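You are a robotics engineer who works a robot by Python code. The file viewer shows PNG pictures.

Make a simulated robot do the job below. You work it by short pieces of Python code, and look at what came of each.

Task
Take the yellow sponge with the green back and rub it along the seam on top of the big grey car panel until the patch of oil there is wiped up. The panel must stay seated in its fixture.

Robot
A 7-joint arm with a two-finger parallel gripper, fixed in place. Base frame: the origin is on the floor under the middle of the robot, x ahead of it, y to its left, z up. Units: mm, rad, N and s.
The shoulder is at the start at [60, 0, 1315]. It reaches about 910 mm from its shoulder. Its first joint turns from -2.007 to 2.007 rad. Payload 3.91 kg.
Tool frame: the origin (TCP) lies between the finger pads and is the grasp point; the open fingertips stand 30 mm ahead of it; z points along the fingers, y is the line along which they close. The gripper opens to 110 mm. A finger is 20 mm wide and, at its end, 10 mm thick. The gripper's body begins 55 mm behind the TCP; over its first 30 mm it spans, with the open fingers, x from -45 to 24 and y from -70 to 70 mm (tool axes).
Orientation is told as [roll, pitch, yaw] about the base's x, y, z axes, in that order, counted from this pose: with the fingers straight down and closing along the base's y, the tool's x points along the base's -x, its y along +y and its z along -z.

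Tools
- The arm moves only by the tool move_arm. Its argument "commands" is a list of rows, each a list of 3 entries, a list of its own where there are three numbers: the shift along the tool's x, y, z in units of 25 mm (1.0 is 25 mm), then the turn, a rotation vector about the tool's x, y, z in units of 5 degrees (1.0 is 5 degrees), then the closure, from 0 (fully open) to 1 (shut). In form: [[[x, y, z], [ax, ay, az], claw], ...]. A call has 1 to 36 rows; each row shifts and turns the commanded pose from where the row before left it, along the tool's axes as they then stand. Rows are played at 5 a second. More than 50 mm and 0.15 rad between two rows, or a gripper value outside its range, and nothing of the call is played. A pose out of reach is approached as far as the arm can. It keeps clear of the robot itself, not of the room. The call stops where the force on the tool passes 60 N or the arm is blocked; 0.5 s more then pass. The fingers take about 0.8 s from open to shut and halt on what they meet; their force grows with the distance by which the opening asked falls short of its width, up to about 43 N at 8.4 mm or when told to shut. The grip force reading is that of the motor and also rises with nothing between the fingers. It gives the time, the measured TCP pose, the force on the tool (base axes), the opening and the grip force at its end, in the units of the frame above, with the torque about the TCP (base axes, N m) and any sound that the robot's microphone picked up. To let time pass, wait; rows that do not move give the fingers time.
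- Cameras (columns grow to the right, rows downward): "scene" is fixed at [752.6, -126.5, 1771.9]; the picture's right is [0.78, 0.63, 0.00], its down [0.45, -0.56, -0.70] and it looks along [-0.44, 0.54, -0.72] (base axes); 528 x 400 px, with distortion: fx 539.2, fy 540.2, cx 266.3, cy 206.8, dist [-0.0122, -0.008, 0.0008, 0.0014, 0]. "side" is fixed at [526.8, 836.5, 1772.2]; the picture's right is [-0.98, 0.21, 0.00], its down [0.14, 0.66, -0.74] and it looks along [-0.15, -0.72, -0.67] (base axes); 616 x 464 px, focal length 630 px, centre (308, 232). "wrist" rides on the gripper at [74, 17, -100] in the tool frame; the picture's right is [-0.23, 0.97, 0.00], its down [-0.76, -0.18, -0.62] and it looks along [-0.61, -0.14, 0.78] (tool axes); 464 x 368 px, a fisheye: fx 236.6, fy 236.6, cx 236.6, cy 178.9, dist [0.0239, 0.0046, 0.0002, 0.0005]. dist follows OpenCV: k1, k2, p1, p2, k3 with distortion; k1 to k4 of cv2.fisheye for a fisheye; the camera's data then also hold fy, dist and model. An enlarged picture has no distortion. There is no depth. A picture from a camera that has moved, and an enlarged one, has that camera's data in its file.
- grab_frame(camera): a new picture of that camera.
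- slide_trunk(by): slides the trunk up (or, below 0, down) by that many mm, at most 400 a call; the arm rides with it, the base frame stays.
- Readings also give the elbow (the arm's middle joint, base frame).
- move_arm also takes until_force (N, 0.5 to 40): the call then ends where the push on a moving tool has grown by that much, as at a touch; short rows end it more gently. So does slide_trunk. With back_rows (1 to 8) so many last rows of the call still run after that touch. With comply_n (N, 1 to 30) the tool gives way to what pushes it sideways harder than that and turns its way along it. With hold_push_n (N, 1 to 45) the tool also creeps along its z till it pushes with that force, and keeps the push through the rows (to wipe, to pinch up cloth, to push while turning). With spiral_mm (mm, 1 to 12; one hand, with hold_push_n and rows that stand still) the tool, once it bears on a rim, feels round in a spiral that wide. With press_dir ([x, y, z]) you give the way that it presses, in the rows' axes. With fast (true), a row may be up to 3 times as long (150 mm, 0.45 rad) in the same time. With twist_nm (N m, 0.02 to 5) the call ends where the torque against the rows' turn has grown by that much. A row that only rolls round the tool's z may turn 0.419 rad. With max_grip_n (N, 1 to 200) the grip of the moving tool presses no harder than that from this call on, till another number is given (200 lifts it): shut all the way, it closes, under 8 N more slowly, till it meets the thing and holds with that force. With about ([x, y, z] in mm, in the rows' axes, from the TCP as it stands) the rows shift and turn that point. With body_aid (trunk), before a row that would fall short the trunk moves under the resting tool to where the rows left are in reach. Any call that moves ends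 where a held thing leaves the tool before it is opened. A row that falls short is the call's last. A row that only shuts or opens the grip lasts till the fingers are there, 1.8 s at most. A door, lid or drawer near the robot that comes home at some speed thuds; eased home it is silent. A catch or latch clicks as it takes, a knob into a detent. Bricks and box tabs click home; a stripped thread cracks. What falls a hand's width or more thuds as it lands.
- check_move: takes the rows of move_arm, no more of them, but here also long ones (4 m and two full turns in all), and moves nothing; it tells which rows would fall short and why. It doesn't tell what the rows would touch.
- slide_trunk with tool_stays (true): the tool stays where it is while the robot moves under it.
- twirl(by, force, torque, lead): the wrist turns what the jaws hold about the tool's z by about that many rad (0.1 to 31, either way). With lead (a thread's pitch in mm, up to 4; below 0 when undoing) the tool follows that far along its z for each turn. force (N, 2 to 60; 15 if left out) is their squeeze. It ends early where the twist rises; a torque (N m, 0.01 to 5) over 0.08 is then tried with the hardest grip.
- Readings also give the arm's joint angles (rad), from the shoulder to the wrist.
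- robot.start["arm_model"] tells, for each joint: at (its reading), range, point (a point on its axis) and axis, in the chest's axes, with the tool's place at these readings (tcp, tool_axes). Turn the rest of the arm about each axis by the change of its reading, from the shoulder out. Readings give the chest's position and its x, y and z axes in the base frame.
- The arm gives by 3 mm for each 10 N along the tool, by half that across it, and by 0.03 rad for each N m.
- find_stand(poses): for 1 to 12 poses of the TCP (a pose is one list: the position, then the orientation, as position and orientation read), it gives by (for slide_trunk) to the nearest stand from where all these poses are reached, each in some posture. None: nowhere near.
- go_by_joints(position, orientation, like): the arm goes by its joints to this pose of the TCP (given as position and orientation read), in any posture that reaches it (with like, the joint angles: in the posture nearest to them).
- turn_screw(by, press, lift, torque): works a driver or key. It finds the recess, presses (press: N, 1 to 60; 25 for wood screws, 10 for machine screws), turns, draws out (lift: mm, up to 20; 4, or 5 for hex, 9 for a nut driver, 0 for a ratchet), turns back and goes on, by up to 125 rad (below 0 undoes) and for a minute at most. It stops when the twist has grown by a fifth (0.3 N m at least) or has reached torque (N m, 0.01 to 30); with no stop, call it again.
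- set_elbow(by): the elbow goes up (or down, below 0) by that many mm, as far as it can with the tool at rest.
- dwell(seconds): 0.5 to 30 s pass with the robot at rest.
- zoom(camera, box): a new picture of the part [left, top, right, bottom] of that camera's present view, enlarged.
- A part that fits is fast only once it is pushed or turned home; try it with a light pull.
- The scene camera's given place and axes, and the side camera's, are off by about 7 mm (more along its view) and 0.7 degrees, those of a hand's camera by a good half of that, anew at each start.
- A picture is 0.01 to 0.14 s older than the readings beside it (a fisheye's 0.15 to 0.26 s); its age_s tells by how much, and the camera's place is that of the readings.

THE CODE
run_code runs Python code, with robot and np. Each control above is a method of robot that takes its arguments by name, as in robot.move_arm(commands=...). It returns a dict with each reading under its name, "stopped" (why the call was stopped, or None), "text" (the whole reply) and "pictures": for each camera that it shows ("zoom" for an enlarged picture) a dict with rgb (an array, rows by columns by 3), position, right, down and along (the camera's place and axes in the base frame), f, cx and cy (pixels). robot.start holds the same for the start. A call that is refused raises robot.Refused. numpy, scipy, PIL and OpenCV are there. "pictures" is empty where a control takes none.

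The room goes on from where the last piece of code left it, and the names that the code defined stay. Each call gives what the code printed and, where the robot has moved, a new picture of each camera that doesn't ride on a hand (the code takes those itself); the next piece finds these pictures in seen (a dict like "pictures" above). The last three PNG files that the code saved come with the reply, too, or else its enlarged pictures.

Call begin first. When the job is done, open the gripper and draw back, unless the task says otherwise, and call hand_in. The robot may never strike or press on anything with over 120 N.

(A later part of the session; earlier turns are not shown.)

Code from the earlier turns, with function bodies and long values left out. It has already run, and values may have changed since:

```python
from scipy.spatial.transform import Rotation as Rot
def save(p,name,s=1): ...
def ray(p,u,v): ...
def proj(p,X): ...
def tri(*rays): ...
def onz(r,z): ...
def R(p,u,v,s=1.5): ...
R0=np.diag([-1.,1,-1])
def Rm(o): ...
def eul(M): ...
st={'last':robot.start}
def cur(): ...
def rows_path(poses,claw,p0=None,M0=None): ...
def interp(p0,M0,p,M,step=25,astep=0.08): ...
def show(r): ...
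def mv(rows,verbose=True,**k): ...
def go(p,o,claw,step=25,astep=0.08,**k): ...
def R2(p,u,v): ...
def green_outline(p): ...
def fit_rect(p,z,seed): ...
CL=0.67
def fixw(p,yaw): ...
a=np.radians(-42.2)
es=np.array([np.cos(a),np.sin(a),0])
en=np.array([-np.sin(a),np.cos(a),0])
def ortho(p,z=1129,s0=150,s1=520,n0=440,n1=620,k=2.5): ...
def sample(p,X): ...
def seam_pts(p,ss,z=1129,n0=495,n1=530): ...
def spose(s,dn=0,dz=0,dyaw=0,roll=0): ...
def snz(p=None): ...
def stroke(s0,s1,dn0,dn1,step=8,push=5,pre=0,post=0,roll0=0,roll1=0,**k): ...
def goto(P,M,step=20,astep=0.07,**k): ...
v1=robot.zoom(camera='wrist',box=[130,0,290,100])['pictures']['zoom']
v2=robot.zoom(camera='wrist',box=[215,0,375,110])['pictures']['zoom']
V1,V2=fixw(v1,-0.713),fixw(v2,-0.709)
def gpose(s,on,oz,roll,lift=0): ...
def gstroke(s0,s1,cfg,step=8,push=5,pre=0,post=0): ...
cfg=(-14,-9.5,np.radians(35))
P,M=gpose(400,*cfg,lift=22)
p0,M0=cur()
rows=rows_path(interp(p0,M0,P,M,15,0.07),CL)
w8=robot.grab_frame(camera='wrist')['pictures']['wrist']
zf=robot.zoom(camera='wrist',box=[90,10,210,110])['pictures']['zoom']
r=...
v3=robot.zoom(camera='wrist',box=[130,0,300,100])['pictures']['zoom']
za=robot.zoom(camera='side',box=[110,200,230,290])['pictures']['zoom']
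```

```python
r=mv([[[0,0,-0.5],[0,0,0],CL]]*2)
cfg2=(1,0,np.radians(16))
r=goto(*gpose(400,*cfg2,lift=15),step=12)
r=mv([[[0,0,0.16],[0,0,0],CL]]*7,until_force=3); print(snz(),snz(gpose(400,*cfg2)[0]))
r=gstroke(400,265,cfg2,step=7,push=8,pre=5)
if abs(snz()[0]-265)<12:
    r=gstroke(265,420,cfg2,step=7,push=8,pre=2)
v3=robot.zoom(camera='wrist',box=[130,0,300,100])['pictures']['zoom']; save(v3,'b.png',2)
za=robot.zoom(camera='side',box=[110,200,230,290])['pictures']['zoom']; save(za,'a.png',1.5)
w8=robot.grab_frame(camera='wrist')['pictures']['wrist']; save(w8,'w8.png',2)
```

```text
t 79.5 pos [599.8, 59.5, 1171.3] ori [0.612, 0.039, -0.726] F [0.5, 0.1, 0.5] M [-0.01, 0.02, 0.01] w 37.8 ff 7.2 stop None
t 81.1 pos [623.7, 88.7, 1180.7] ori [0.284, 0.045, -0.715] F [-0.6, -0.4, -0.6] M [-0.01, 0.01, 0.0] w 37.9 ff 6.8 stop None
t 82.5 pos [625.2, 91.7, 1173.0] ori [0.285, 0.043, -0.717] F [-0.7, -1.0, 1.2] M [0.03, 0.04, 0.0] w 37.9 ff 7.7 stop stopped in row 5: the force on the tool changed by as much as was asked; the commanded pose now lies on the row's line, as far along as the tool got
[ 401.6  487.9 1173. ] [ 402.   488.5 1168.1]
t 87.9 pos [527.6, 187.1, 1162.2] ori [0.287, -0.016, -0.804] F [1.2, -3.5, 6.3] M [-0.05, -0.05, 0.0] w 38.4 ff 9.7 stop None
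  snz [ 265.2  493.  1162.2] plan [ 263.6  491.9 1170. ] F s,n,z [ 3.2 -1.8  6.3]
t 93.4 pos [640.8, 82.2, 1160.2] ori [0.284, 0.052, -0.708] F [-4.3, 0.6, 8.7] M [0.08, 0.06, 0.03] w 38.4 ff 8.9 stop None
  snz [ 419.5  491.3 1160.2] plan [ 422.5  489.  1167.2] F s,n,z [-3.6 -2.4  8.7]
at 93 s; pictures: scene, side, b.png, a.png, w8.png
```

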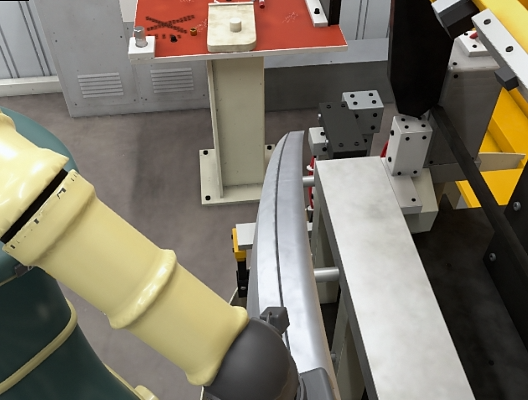

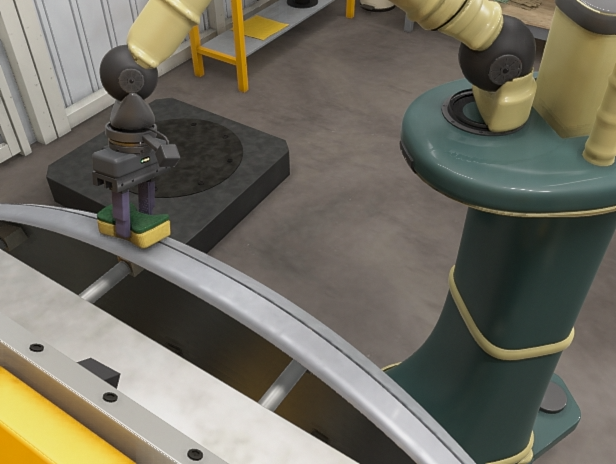

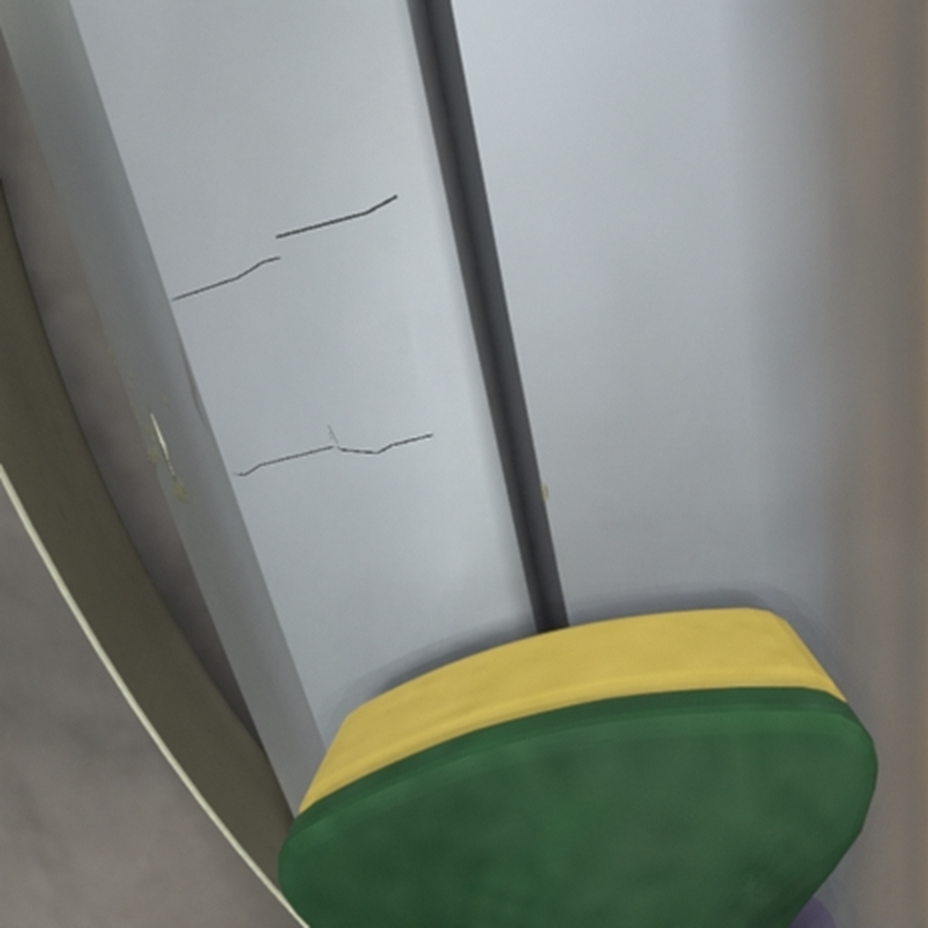

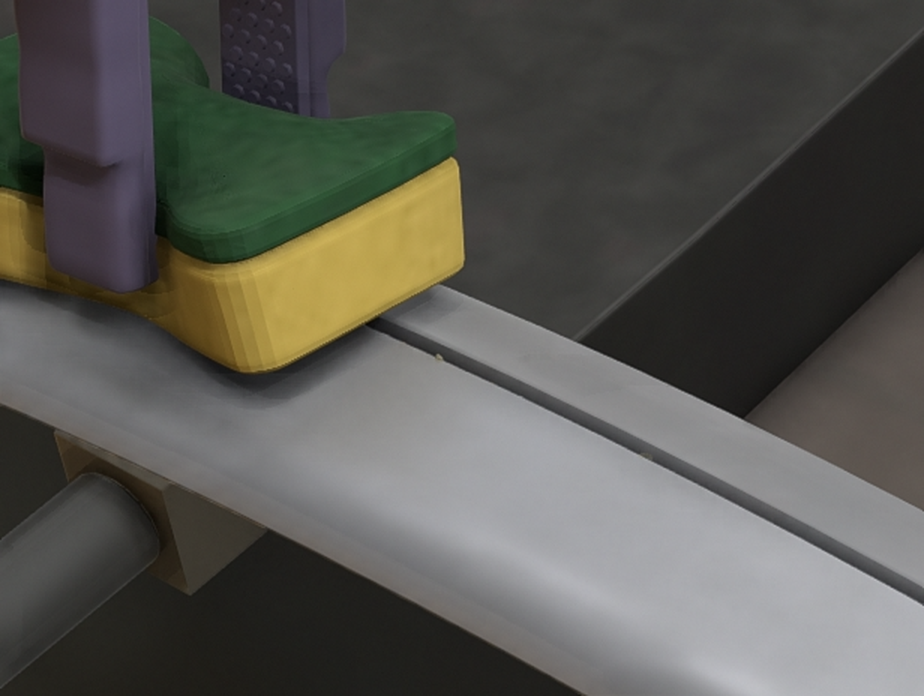

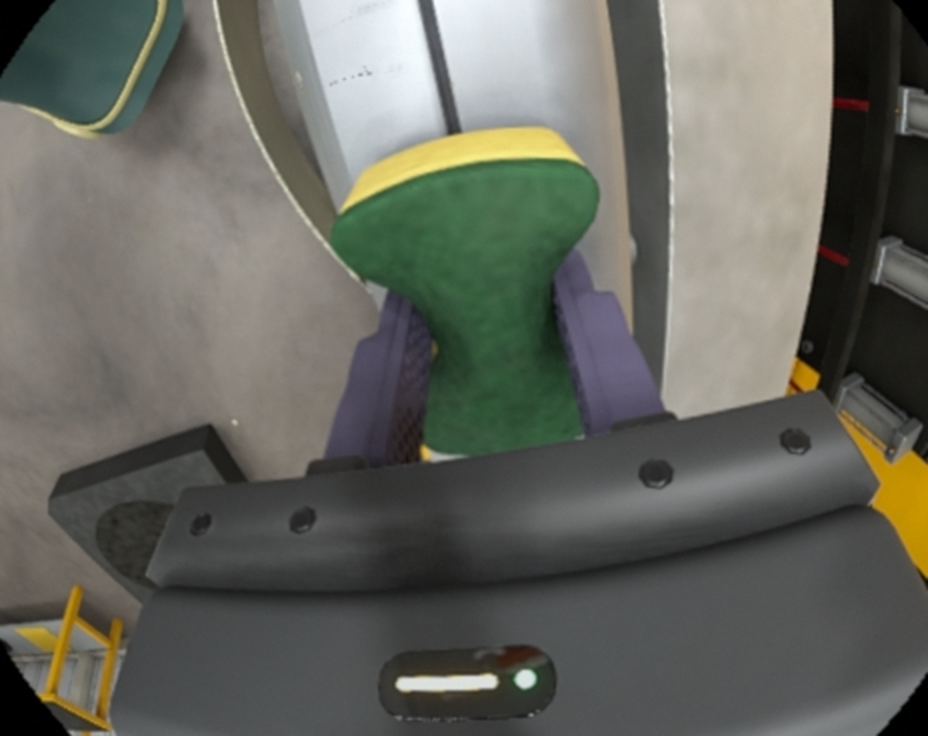

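```python
r=mv([[[0,0,-0.6],[0,0,0],CL]]*3)
w8=robot.grab_frame(camera='wrist')['pictures']['wrist']
za=robot.zoom(camera='side',box=[70,160,210,265])['pictures']['zoom']; save(za,'a.png',1.5)
def fpose(s,n,z,roll,pitch=0,dyaw=0):
    return s*es+n*en+np.array([0,0,z]), Rot.from_euler('z',a).as_matrix()@Rot.from_euler('xyz',[roll,pitch,dyaw]).as_matrix()@R0
P1,M1=fpose(410,420,1170,np.radians(45))
P2,M2=fpose(400,365,1085,np.radians(58))
p0,M0=cur(); rows=rows_path(interp(p0,M0,P1,M1,20,0.08)+interp(P1,M1,P2,M2,20,0.08),CL)
print(robot.check_move(commands=rows)['text'])
```

```text
t 94.4 pos [635.4, 70.4, 1198.8] ori [0.284, 0.048, -0.705] F [0.3, 0.3, 0.3] M [0.03, 0.01, 0.02] w 37.9 ff 7.1 stop None
every row is in reach
at 94 s; pictures: scene, side, a.png
```

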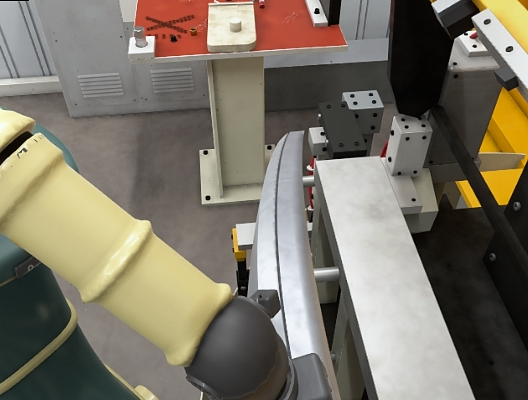

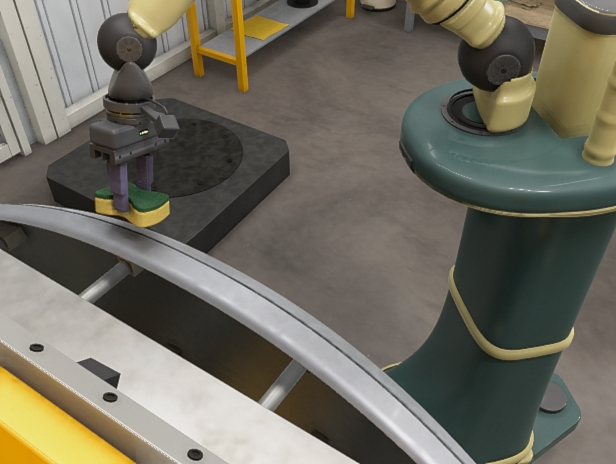

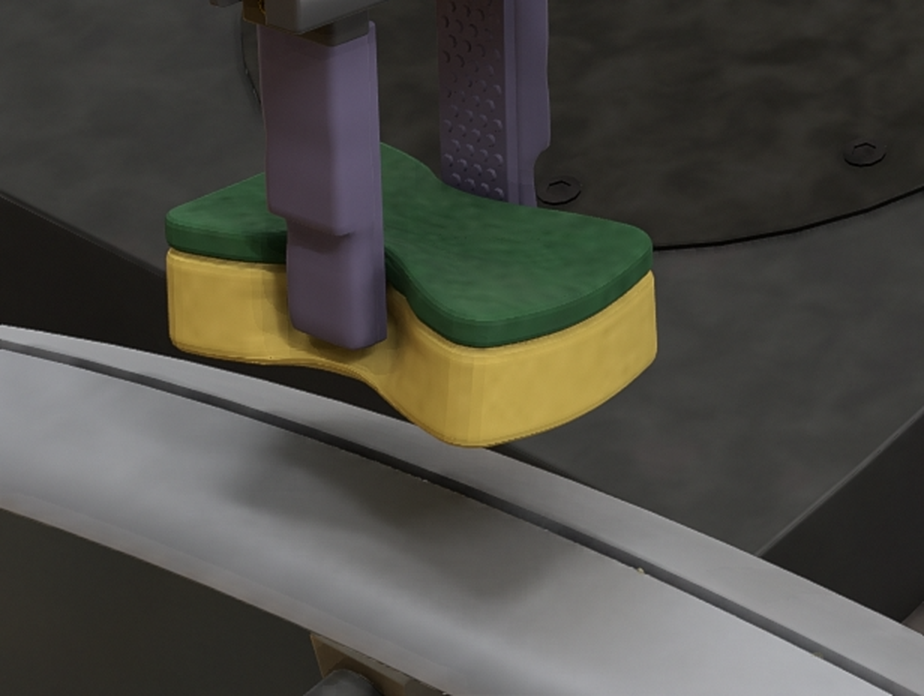

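```python
r=goto(P1,M1,step=15,astep=0.06); print(r['joint angles'],r['elbow'])
robot.dwell(seconds=0.5)
f1=robot.zoom(camera='wrist',box=[90,0,250,130])['pictures']['zoom']; save(f1,'a.png',2); F1pose=cur()
r=goto(P2,M2,step=12,astep=0.05,until_force=5); print(r['joint angles'],r['elbow'])
robot.dwell(seconds=0.5)
f2=robot.zoom(camera='wrist',box=[130,0,310,140])['pictures']['zoom']; save(f2,'b.png',2); F2pose=cur()
f2f=robot.grab_frame(camera='wrist')['pictures']['wrist']; save(f2f,'c.png',2)
```

```text
t 96.7 pos [586.8, 35.3, 1169.3] ori [0.785, 0.004, -0.74] F [-0.4, -0.2, 0.3] M [-0.01, -0.02, 0.02] w 37.6 ff 6.9 stop None
[0.82, 0.948, 0.918, 2.039, 0.007, 0.012, 0.424] [305.8, -220.2, 1523.6]
t 101.6 pos [540.3, 1.2, 1085.4] ori [1.007, 0.001, -0.738] F [-0.2, -0.4, 0.0] M [0.02, 0.01, -0.01] w 37.6 ff 6.9 stop None
[1.1, 1.361, 0.997, 2.157, -0.253, -0.175, 0.222] [262.6, -328.3, 1374.8]
at 102 s; pictures: scene, side, a.png, b.png, c.png
```

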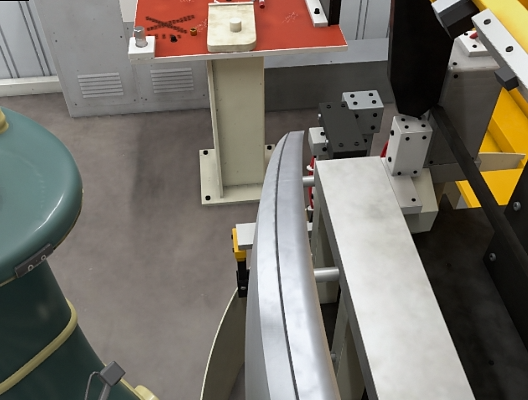

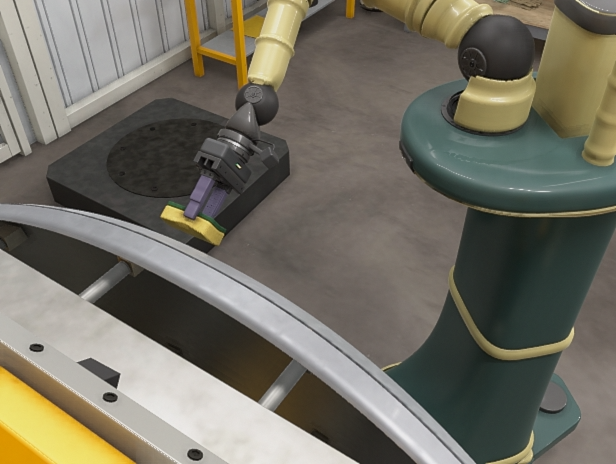

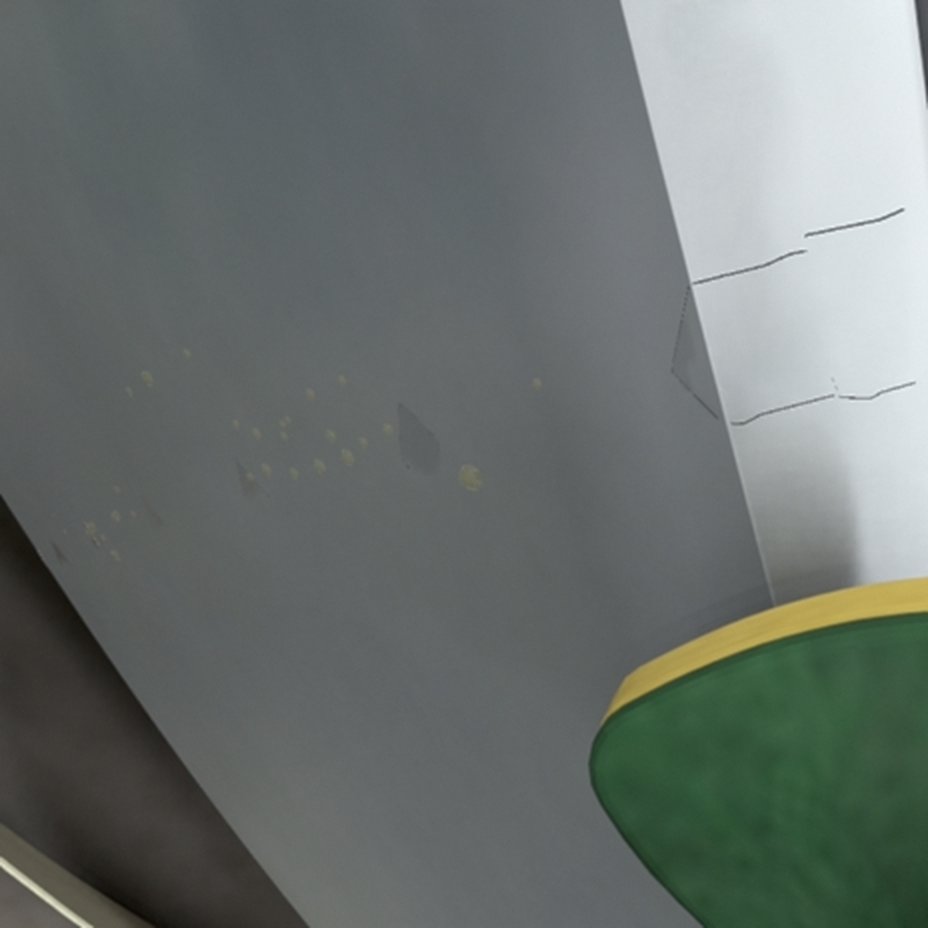

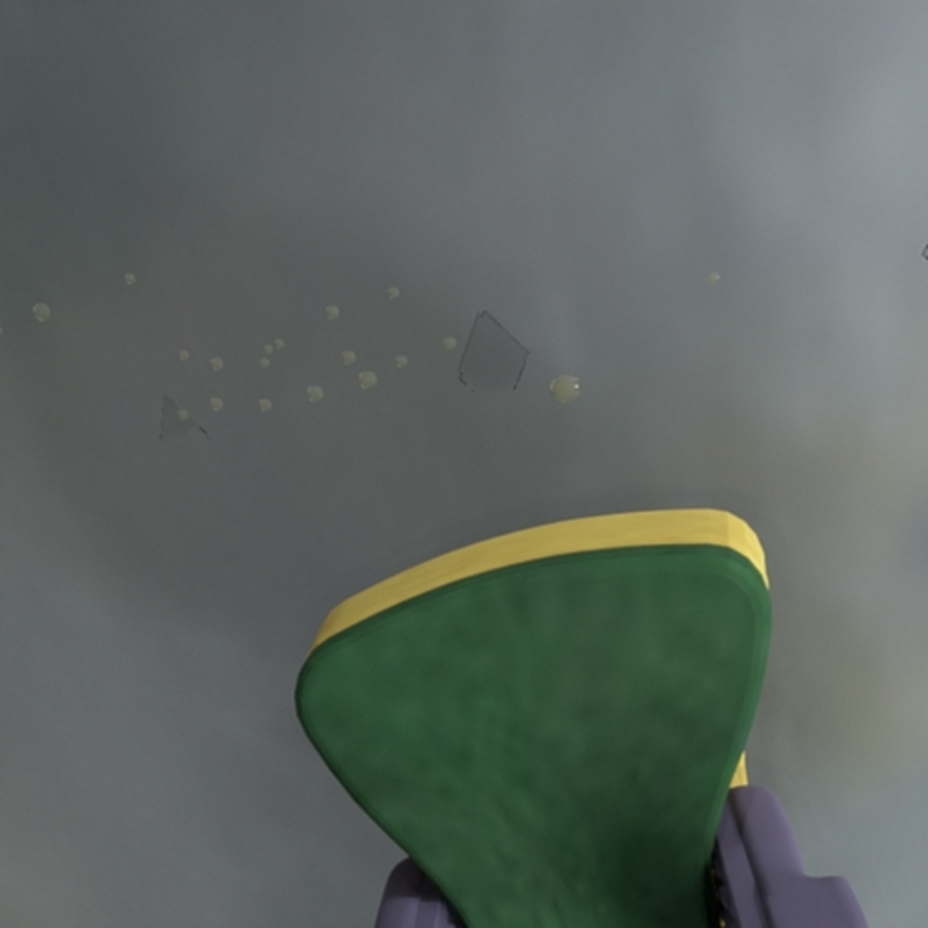

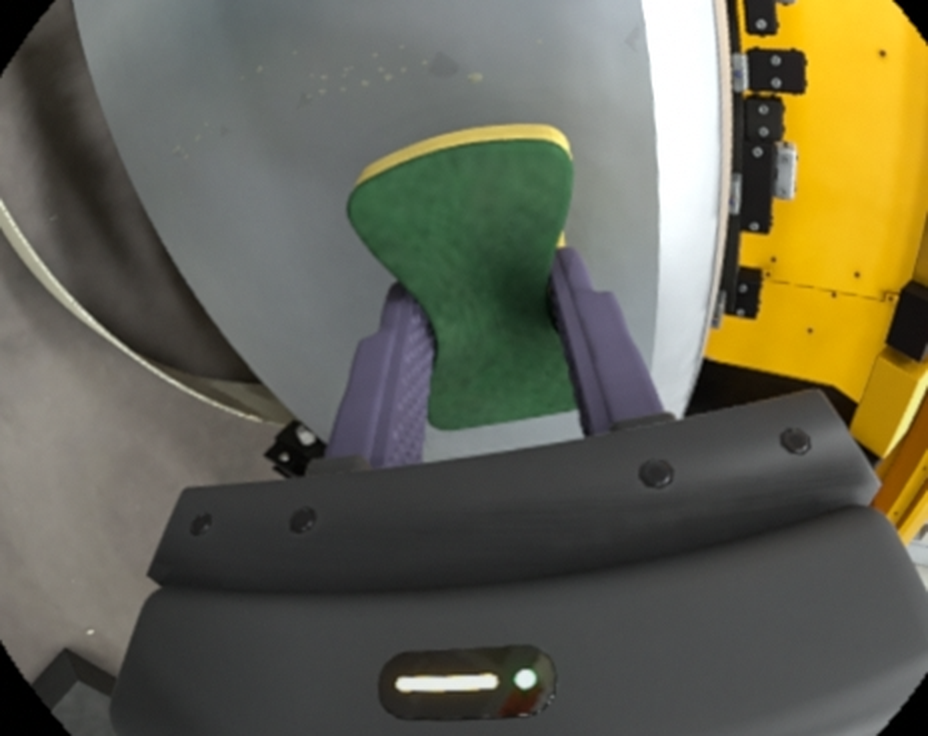

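```python
def fixM(p,M):
    q=dict(p); q['position']=p['position']-5.3*M[:,1]+1.6*M[:,0]; return q
G1,G2,G2f=fixM(f1,F1pose[1]),fixM(f2,F2pose[1]),fixM(f2f,F2pose[1])
for q1,q2 in [((537,383),(712,277)),((470,477),(565,388)),((387,428),(449,343)),((347,457),(368,380)),((310,394),(332,312)),((266,469),(216,404)),((186,352),(129,278)),((147,377),(41,312))]:
    X,e=tri(R2(G1,*q1),R2(G2,*q2)); print(q1,snz(X),e)
for q1,q2 in [((115,555),(185,155)),((90,528),(177,149)),((117,490),(205,125)),((115,516),(198,138))]:
    X,e=tri(R2(G1,*q1),R2(G2f,*q2)); print(q1,snz(X),e)
z=robot.zoom(camera='wrist',box=[40,10,180,130])['pictures']['zoom']; save(z,'a.png',2)
```

```text
(537, 383) [ 330.   464.2 1067. ] [0.2, 0.2]
(470, 477) [ 340.2  459.8 1037.8] [0.1, 0.1]
(387, 428) [ 329.   457.4 1015.9] [0.1, 0.1]
(347, 457) [331.3 454.8 995.7] [0.1, 0.1]
(310, 394) [319.4 455.  991.6] [0.1, 0.1]
(266, 469) [328.5 451.  953.5] [0.1, 0.1]
(186, 352) [303.8 450.4 942.7] [0.0, 0.0]
(147, 377) [303.6 447.9 911.6] [0.0, 0.0]
(115, 555) [335.3 440.5 786.4] [0.7, 0.7]
(90, 528) [327.1 439.2 780.1] [0.5, 0.5]
(117, 490) [320.5 443.2 833.2] [0.0, 0.0]
(115, 516) [326.5 441.1 819.1] [0.3, 0.3]
at 102 s; pictures: a.png
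```

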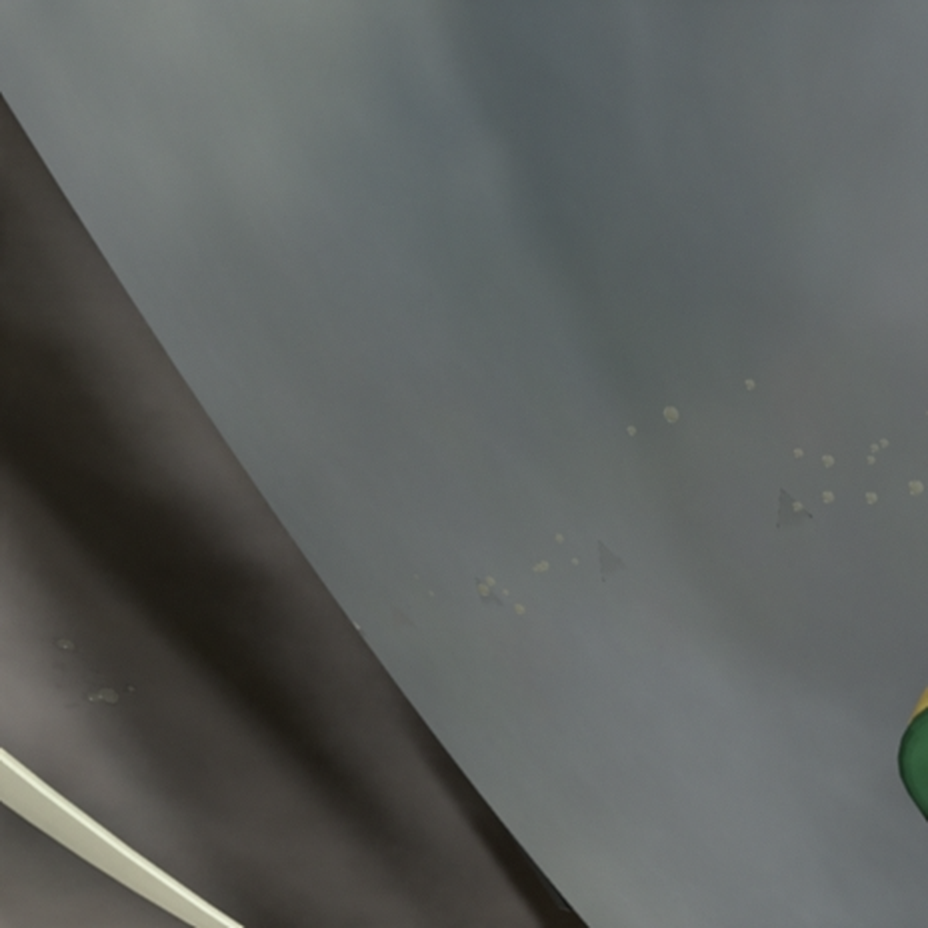

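```python
zs=[700,783,820,911,950,995,1038,1067,1105]; ns=[437,440,442,448,451,455,459.8,464,469]
cf=np.polyfit(zs,ns,2)
def facepose(z,lift=0,s=324):
    n=np.polyval(cf,z); sl=np.polyval(np.polyder(cf),z)
    M=Rot.from_euler('z',a-0.03).as_matrix()@Rot.from_euler('x',np.pi/2-np.arctan(sl)).as_matrix()@R0
    return s*es+n*en+np.array([0,0,z])-M[:,2]*(45+lift),M
p0,M0=cur()
Pa,Ma=facepose(1082,lift=30)
path=interp(p0,M0,Pa,Ma,15,0.06); n1=len(path)
path+=[facepose(1082)]+[facepose(z) for z in np.arange(1060,740,-20)]
print(n1,len(path),robot.check_move(commands=rows_path(path,CL))['text'])
```

```text
8 25 would fall short: row 24, 25 (row 24: the arm would meet the robot's body; short by 20.0 mm and 0.0 rad; the last pose is in reach with the trunk moved by -50.0 mm; with body_aid the robot looks for a place from which the rows are in reach)
at 102 s; pictures: scene, side
```

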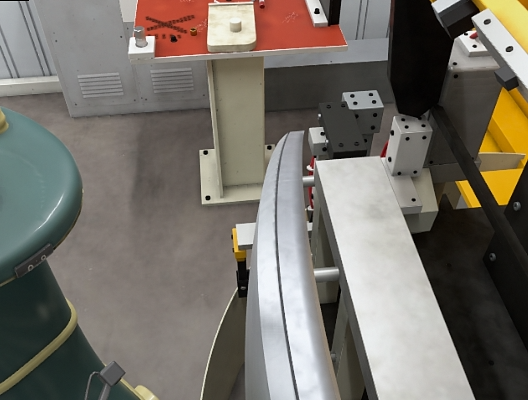

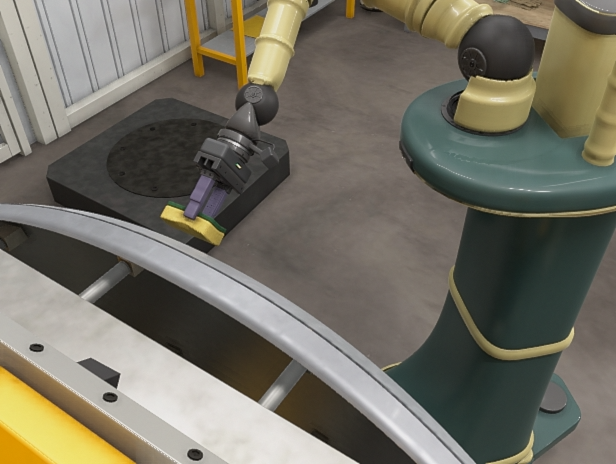

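```python
r=goto(Pa,Ma,step=10,astep=0.05,until_force=5); print(r['joint angles'],r['elbow'])
r=robot.slide_trunk(by=-110,tool_stays=True); st['last']=r; show(r); print(r['joint angles'],r['elbow'])
path=[facepose(1082)]+[facepose(z) for z in np.arange(1060,720,-20)]
print(len(path),robot.check_move(commands=rows_path(path,CL))['text'])
w8=robot.grab_frame(camera='wrist')['pictures']['wrist']; save(w8,'w8.png',2)
```

```text
t 106.1 pos [501.2, 74.6, 1094.0] ori [1.442, -0.001, -0.762] F [-0.2, -0.5, -0.3] M [-0.01, -0.01, 0.01] w 37.6 ff 7.5 stop None
[1.253, 1.868, 1.086, 2.285, -0.571, -0.335, 0.072] [206.9, -337.4, 1184.7]
t 108.4 pos [501.2, 73.7, 1094.2] ori [1.445, -0.001, -0.764] F [0.1, 0.0, 0.1] M [-0.02, -0.02, 0.0] w 37.6 ff 6.8 stop None
[1.208, 1.587, 1.258, 2.435, -0.36, -0.445, 0.18] [231.9, -348.4, 1186.9]
18 every row is in reach
at 108 s; pictures: scene, side, w8.png
```

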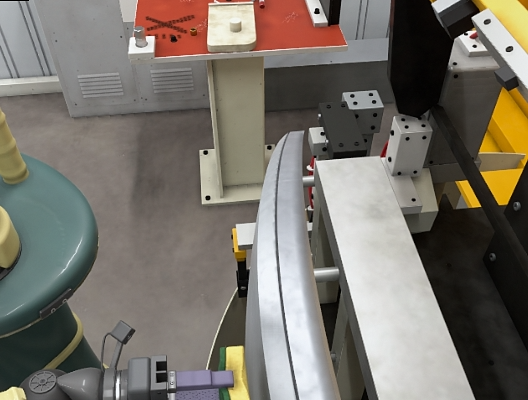

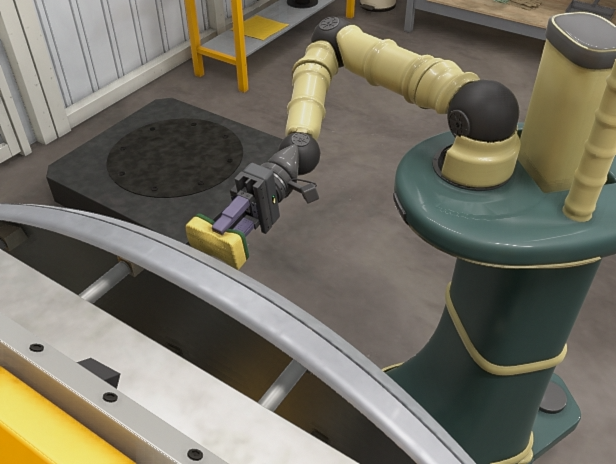

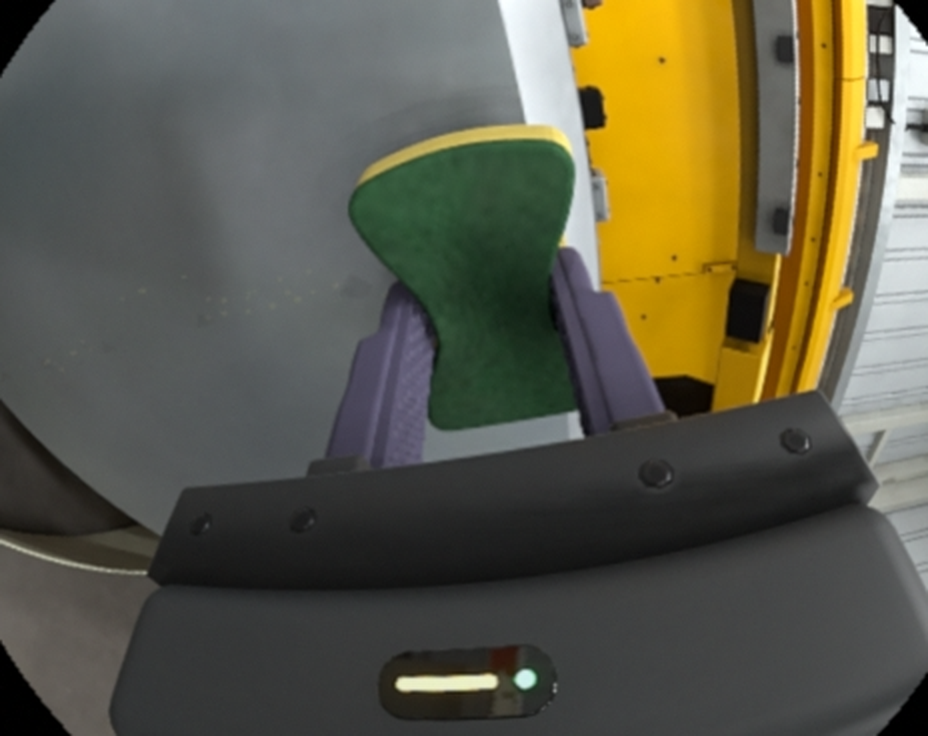

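```python
ref_side=robot.zoom(camera='side',box=[90,200,250,320])['pictures']['zoom']
r=mv([[[0,0,0.16],[0,0,0],CL]]*10,until_force=2.5); print(snz(),snz(facepose(1082)[0]))
def fstroke(z0,z1,step=7,push=3.5,pre=0):
    n=int(np.ceil(abs(z1-z0)/step)); P0,M0=facepose(z0)
    path=[(P0,M0)]*pre+[facepose(z0+(z1-z0)*i/n) for i in range(1,n+1)]
    r=mv(rows_path(path,CL,P0,M0),hold_push_n=push)
    P,M=path[-1]; F=np.array(r['ft_force'])
    print('  snz',snz(),'plan',snz(P),'F s,n,z',np.array([F@es,F@en,F[2]]))
    if np.linalg.norm(cur()[0]-P)>12: print(r['text'])
    return r
r=fstroke(1082,985,pre=4)
z=robot.zoom(camera='side',box=[90,200,250,320])['pictures']['zoom']; save(z,'a.png',1.5); save(ref_side,'b.png',1.5)
w8=robot.grab_frame(camera='wrist')['pictures']['wrist']; save(w8,'w8.png',2)
```

```text
t 110.7 pos [519.7, 93.9, 1087.5] ori [1.447, -0.001, -0.764] F [-0.6, -0.9, 0.2] M [-0.01, 0.04, -0.04] w 38.0 ff 7.2 stop stopped in row 9: the force on the tool changed by as much as was asked; the commanded pose now lies on the row's line, as far along as the tool got
[ 321.9  418.7 1087.5] [ 322.7  421.  1087.8]
t 114.7 pos [513.5, 86.2, 989.7] ori [1.477, 0.002, -0.761] F [-1.7, -3.0, 1.9] M [0.0, -0.06, -0.01] w 38.0 ff 7.7 stop None
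  snz [322.5 408.8 989.7] plan [322.7 409.7 989.5] F s,n,z [ 0.8 -3.4  1.9]
at 115 s; pictures: scene, side, a.png, b.png, w8.png
```

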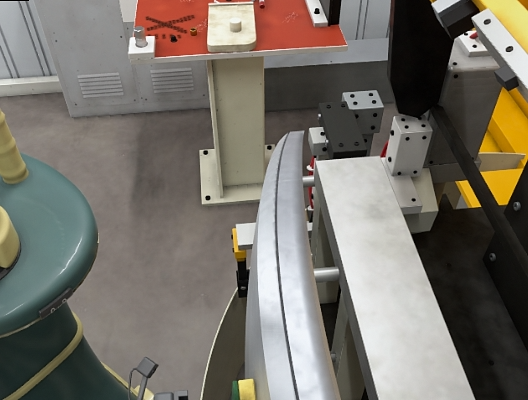

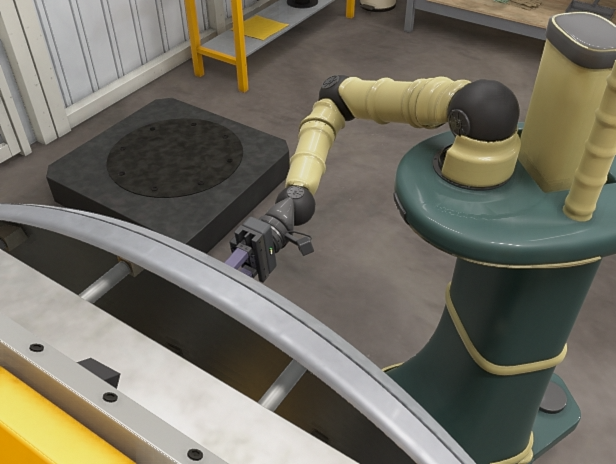

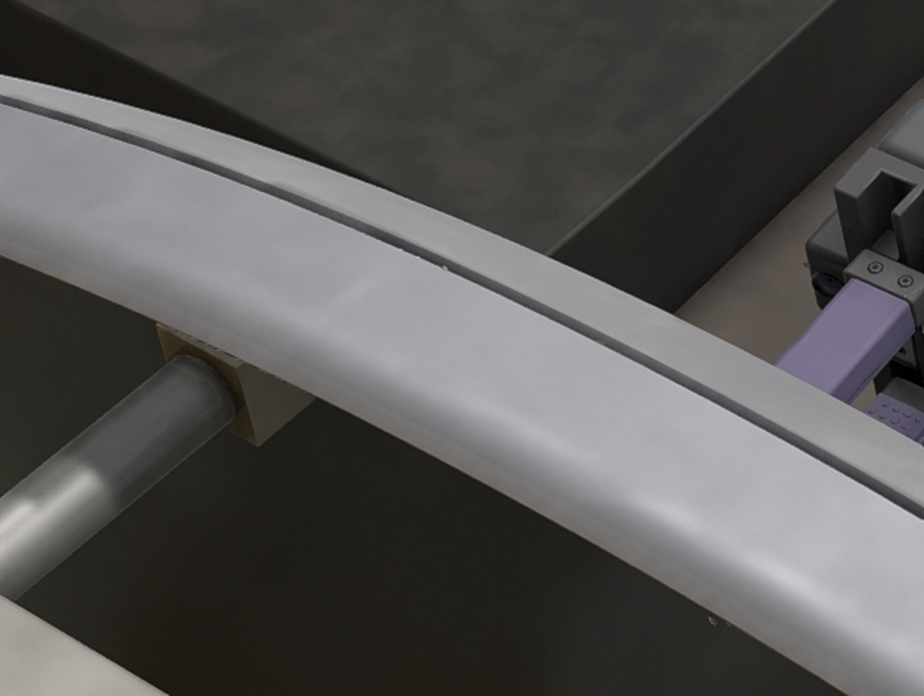

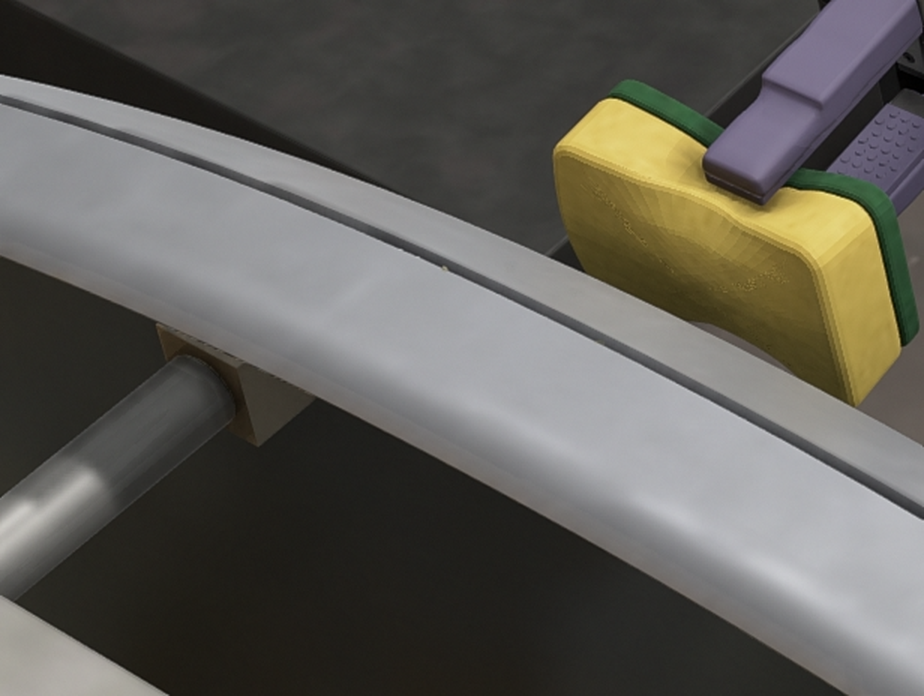

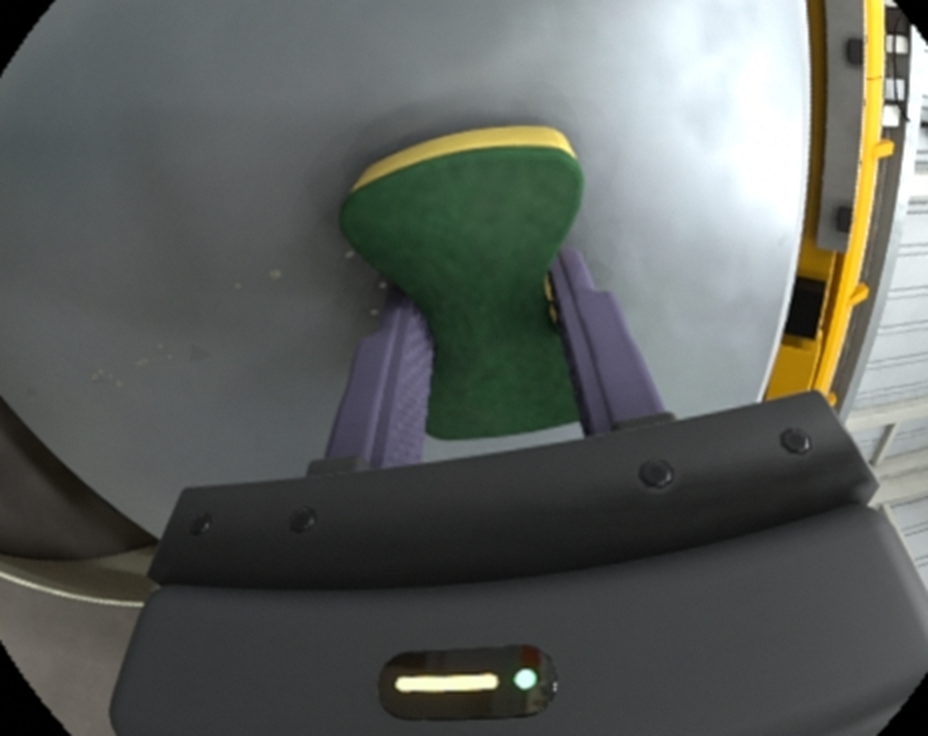

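```python
r=fstroke(985,870,pre=1)
r=fstroke(870,760,pre=1)
print(r['joint angles'],r['elbow'])
r=mv([[[0,0,-0.6],[0,0,0],CL]]*3)
robot.dwell(seconds=0.5)
w8=robot.grab_frame(camera='wrist')['pictures']['wrist']; save(w8,'w8.png',2)
z=robot.zoom(camera='wrist',box=[30,90,210,250])['pictures']['zoom']; save(z,'a.png',2)
z=robot.zoom(camera='wrist',box=[260,40,440,200])['pictures']['zoom']; save(z,'b.png',2)
```

```text
t 116.7 pos [510.5, 83.6, 955.1] ori [1.478, -0.002, -0.761] F [-2.0, -2.4, 0.4] M [0.02, -0.01, 0.0] w 38.0 ff 7.6 stop stopped in row 8: the arm was blocked (upper arm on the robot's body); the commanded pose is now the measured one
  snz [322.  404.8 955.1] plan [322.7 399.8 873.1] F s,n,z [ 0.1 -3.1  0.4]
time: 116.7
position: [510.5, 83.6, 955.1]
orientation: [1.478, -0.002, -0.761]
ft_force: [-2.0, -2.4, 0.4]
moment: [0.02, -0.01, 0.0]
width: 38.0
finger_force: 7.6
joint angles: [1.258, 1.988, 1.08, 2.197, -0.675, -0.271, 0.075]
elbow: [197.0, -323.1, 1030.0]
joints allow a turn about the tool's z of: [0.0, -4.538]
the upper arm leant on something, up to 52 N
trunk travel left (down, up): [-789.0, 201.0]
chest position: [0.5, 0.4, 1204.1]
chest axes: [[1.0, -0.0001, 0.0001], [0.0001, 1.0, 0.0002], [-0.0001, -0.0002, 1.0]]
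hardest press of base, trunk or arm so far: 48 N
stops so far: 1
stopped in row 8: the arm was blocked (upper arm on the robot's body); the commanded pose is now the measured one
t 117.7 pos [509.6, 82.3, 954.0] ori [1.477, -0.006, -0.761] F [-2.5, -1.0, 0.7] M [0.0, -0.01, 0.0] w 38.0 ff 7.9 stop stopped in row 3: the arm was blocked (upper arm on the robot's body); the commanded pose is now the measured one
  snz [322.2 403.3 954. ] plan [322.7 394.  761.6] F s,n,z [-1.2 -2.4  0.7]
time: 117.7
position: [509.6, 82.3, 954.0]
orientation: [1.477, -0.006, -0.761]
ft_force: [-2.5, -1.0, 0.7]
moment: [0.0, -0.01, 0.0]
width: 38.0
finger_force: 7.9
joint angles: [1.262, 1.99, 1.08, 2.196, -0.679, -0.265, 0.073]
elbow: [197.0, -320.4, 1027.9]
joints allow a turn about the tool's z of: [0.0, -4.538]
the upper arm leant on something, up to 64 N
trunk travel left (down, up): [-789.0, 201.0]
chest position: [0.5, 0.4, 1204.1]
chest axes: [[1.0, -0.0001, 0.0001], [0.0001, 1.0, 0.0002], [-0.0001, -0.0002, 1.0]]
hardest press of base, trunk or arm so far: 64 N
stops so far: 2
stopped in row 3: the arm was blocked (upper arm on the robot's body); the commanded pose is now the measured one
[1.262, 1.99, 1.08, 2.196, -0.679, -0.265, 0.073] [197.0, -320.4, 1027.9]
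t 118.8 pos [480.1, 50.0, 958.1] ori [1.477, -0.006, -0.761] F [-0.2, -0.4, -1.0] M [0.0, 0.03, -0.01] w 37.8 ff 6.8 stop None
at 119 s; hardest press of base, trunk or arm so far: 64 N; pictures: scene, side, w8.png, a.png, b.png
```

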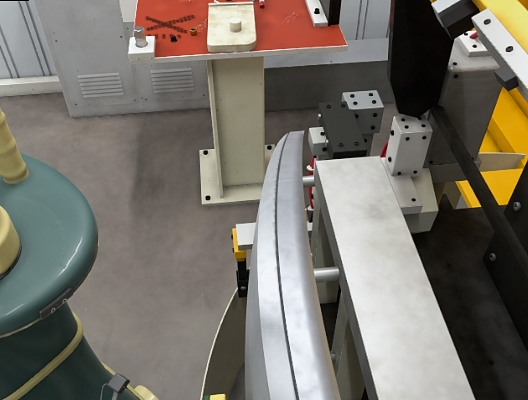

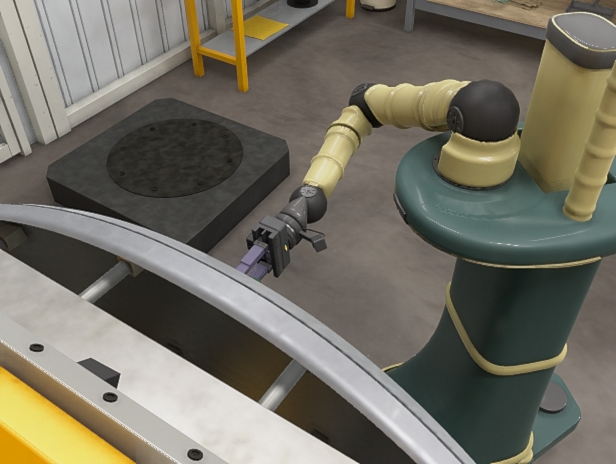

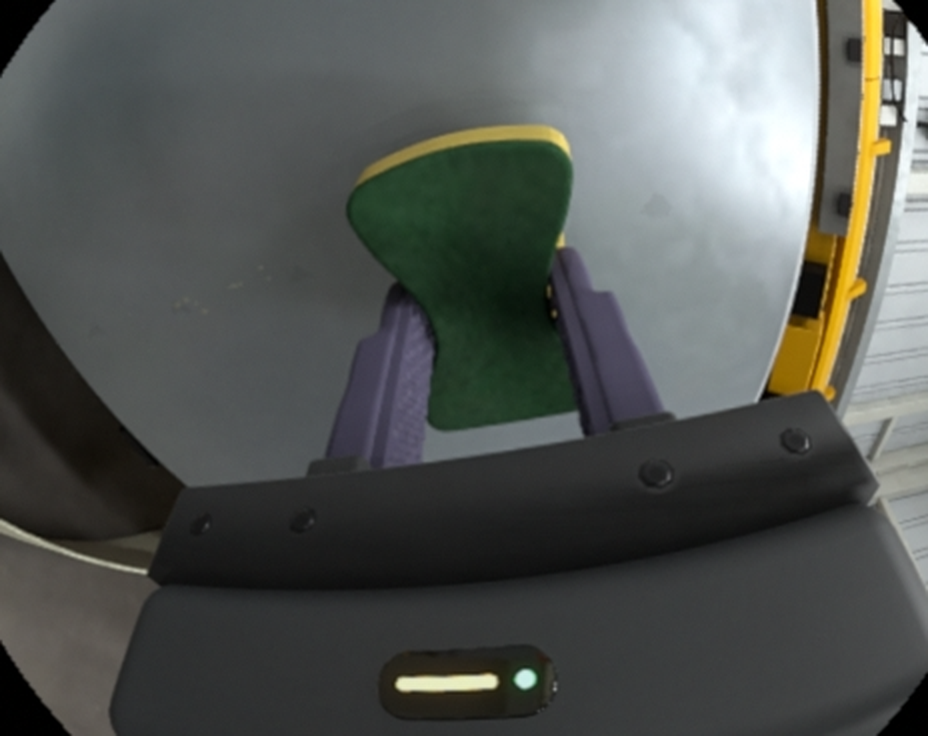

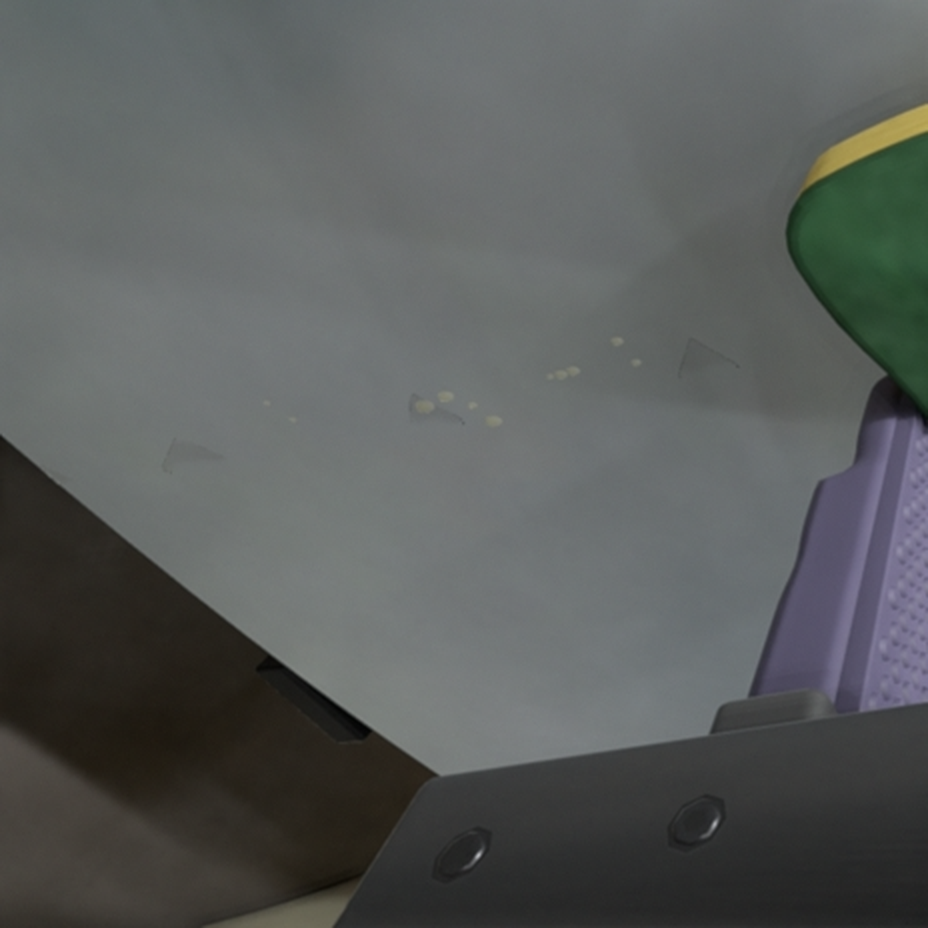

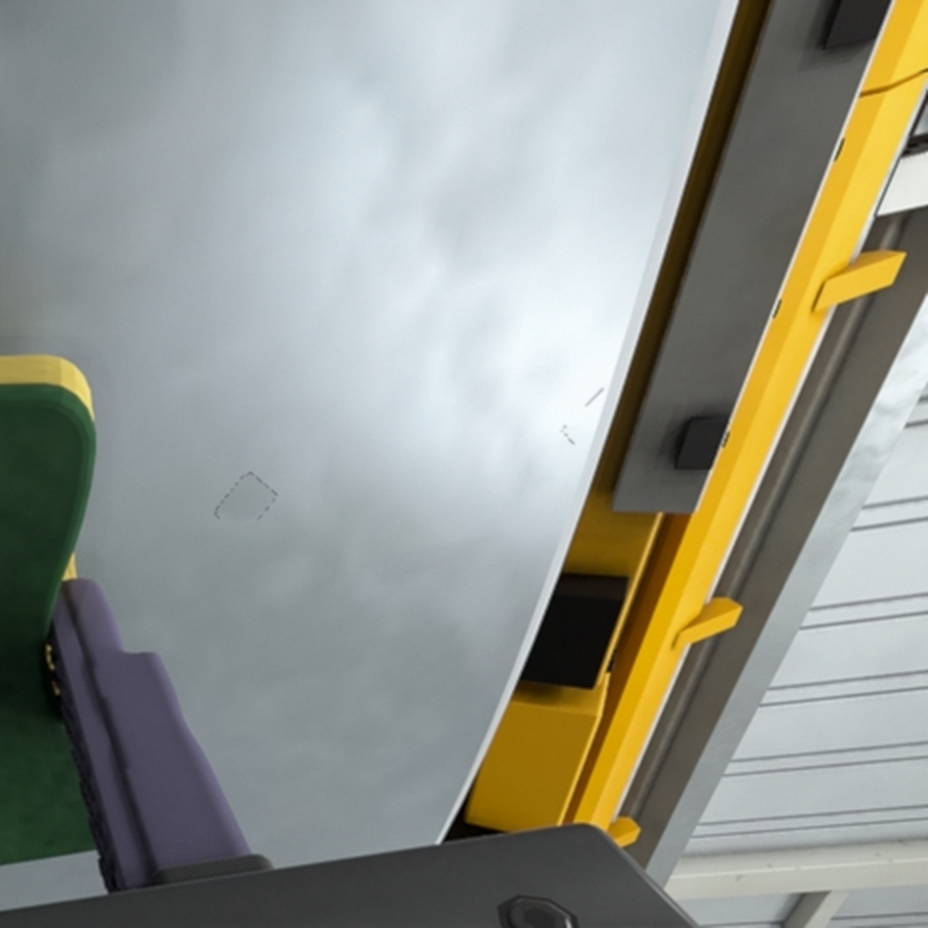

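```python
r=robot.slide_trunk(by=-120,tool_stays=True); st['last']=r; print(r['text'])
```

```text
time: 121.7
position: [480.4, 50.3, 958.4]
orientation: [1.477, -0.006, -0.761]
ft_force: [-0.1, 0.9, 0.1]
moment: [-0.01, 0.01, 0.03]
width: 37.8
finger_force: 6.7
joint angles: [1.323, 1.656, 1.215, 2.454, -0.476, -0.365, 0.183]
elbow: [187.3, -366.8, 1037.0]
trunk travel left (down, up): [-669.0, 321.0]
chest position: [0.6, -0.1, 1084.2]
chest axes: [[1.0, -0.0001, -0.0002], [0.0001, 1.0, 0.0], [0.0002, 0.0, 1.0]]
hardest press of base, trunk or arm so far: 64 N
stops so far: 2
at 122 s; hardest press of base, trunk or arm so far: 64 N; pictures: scene, side
```

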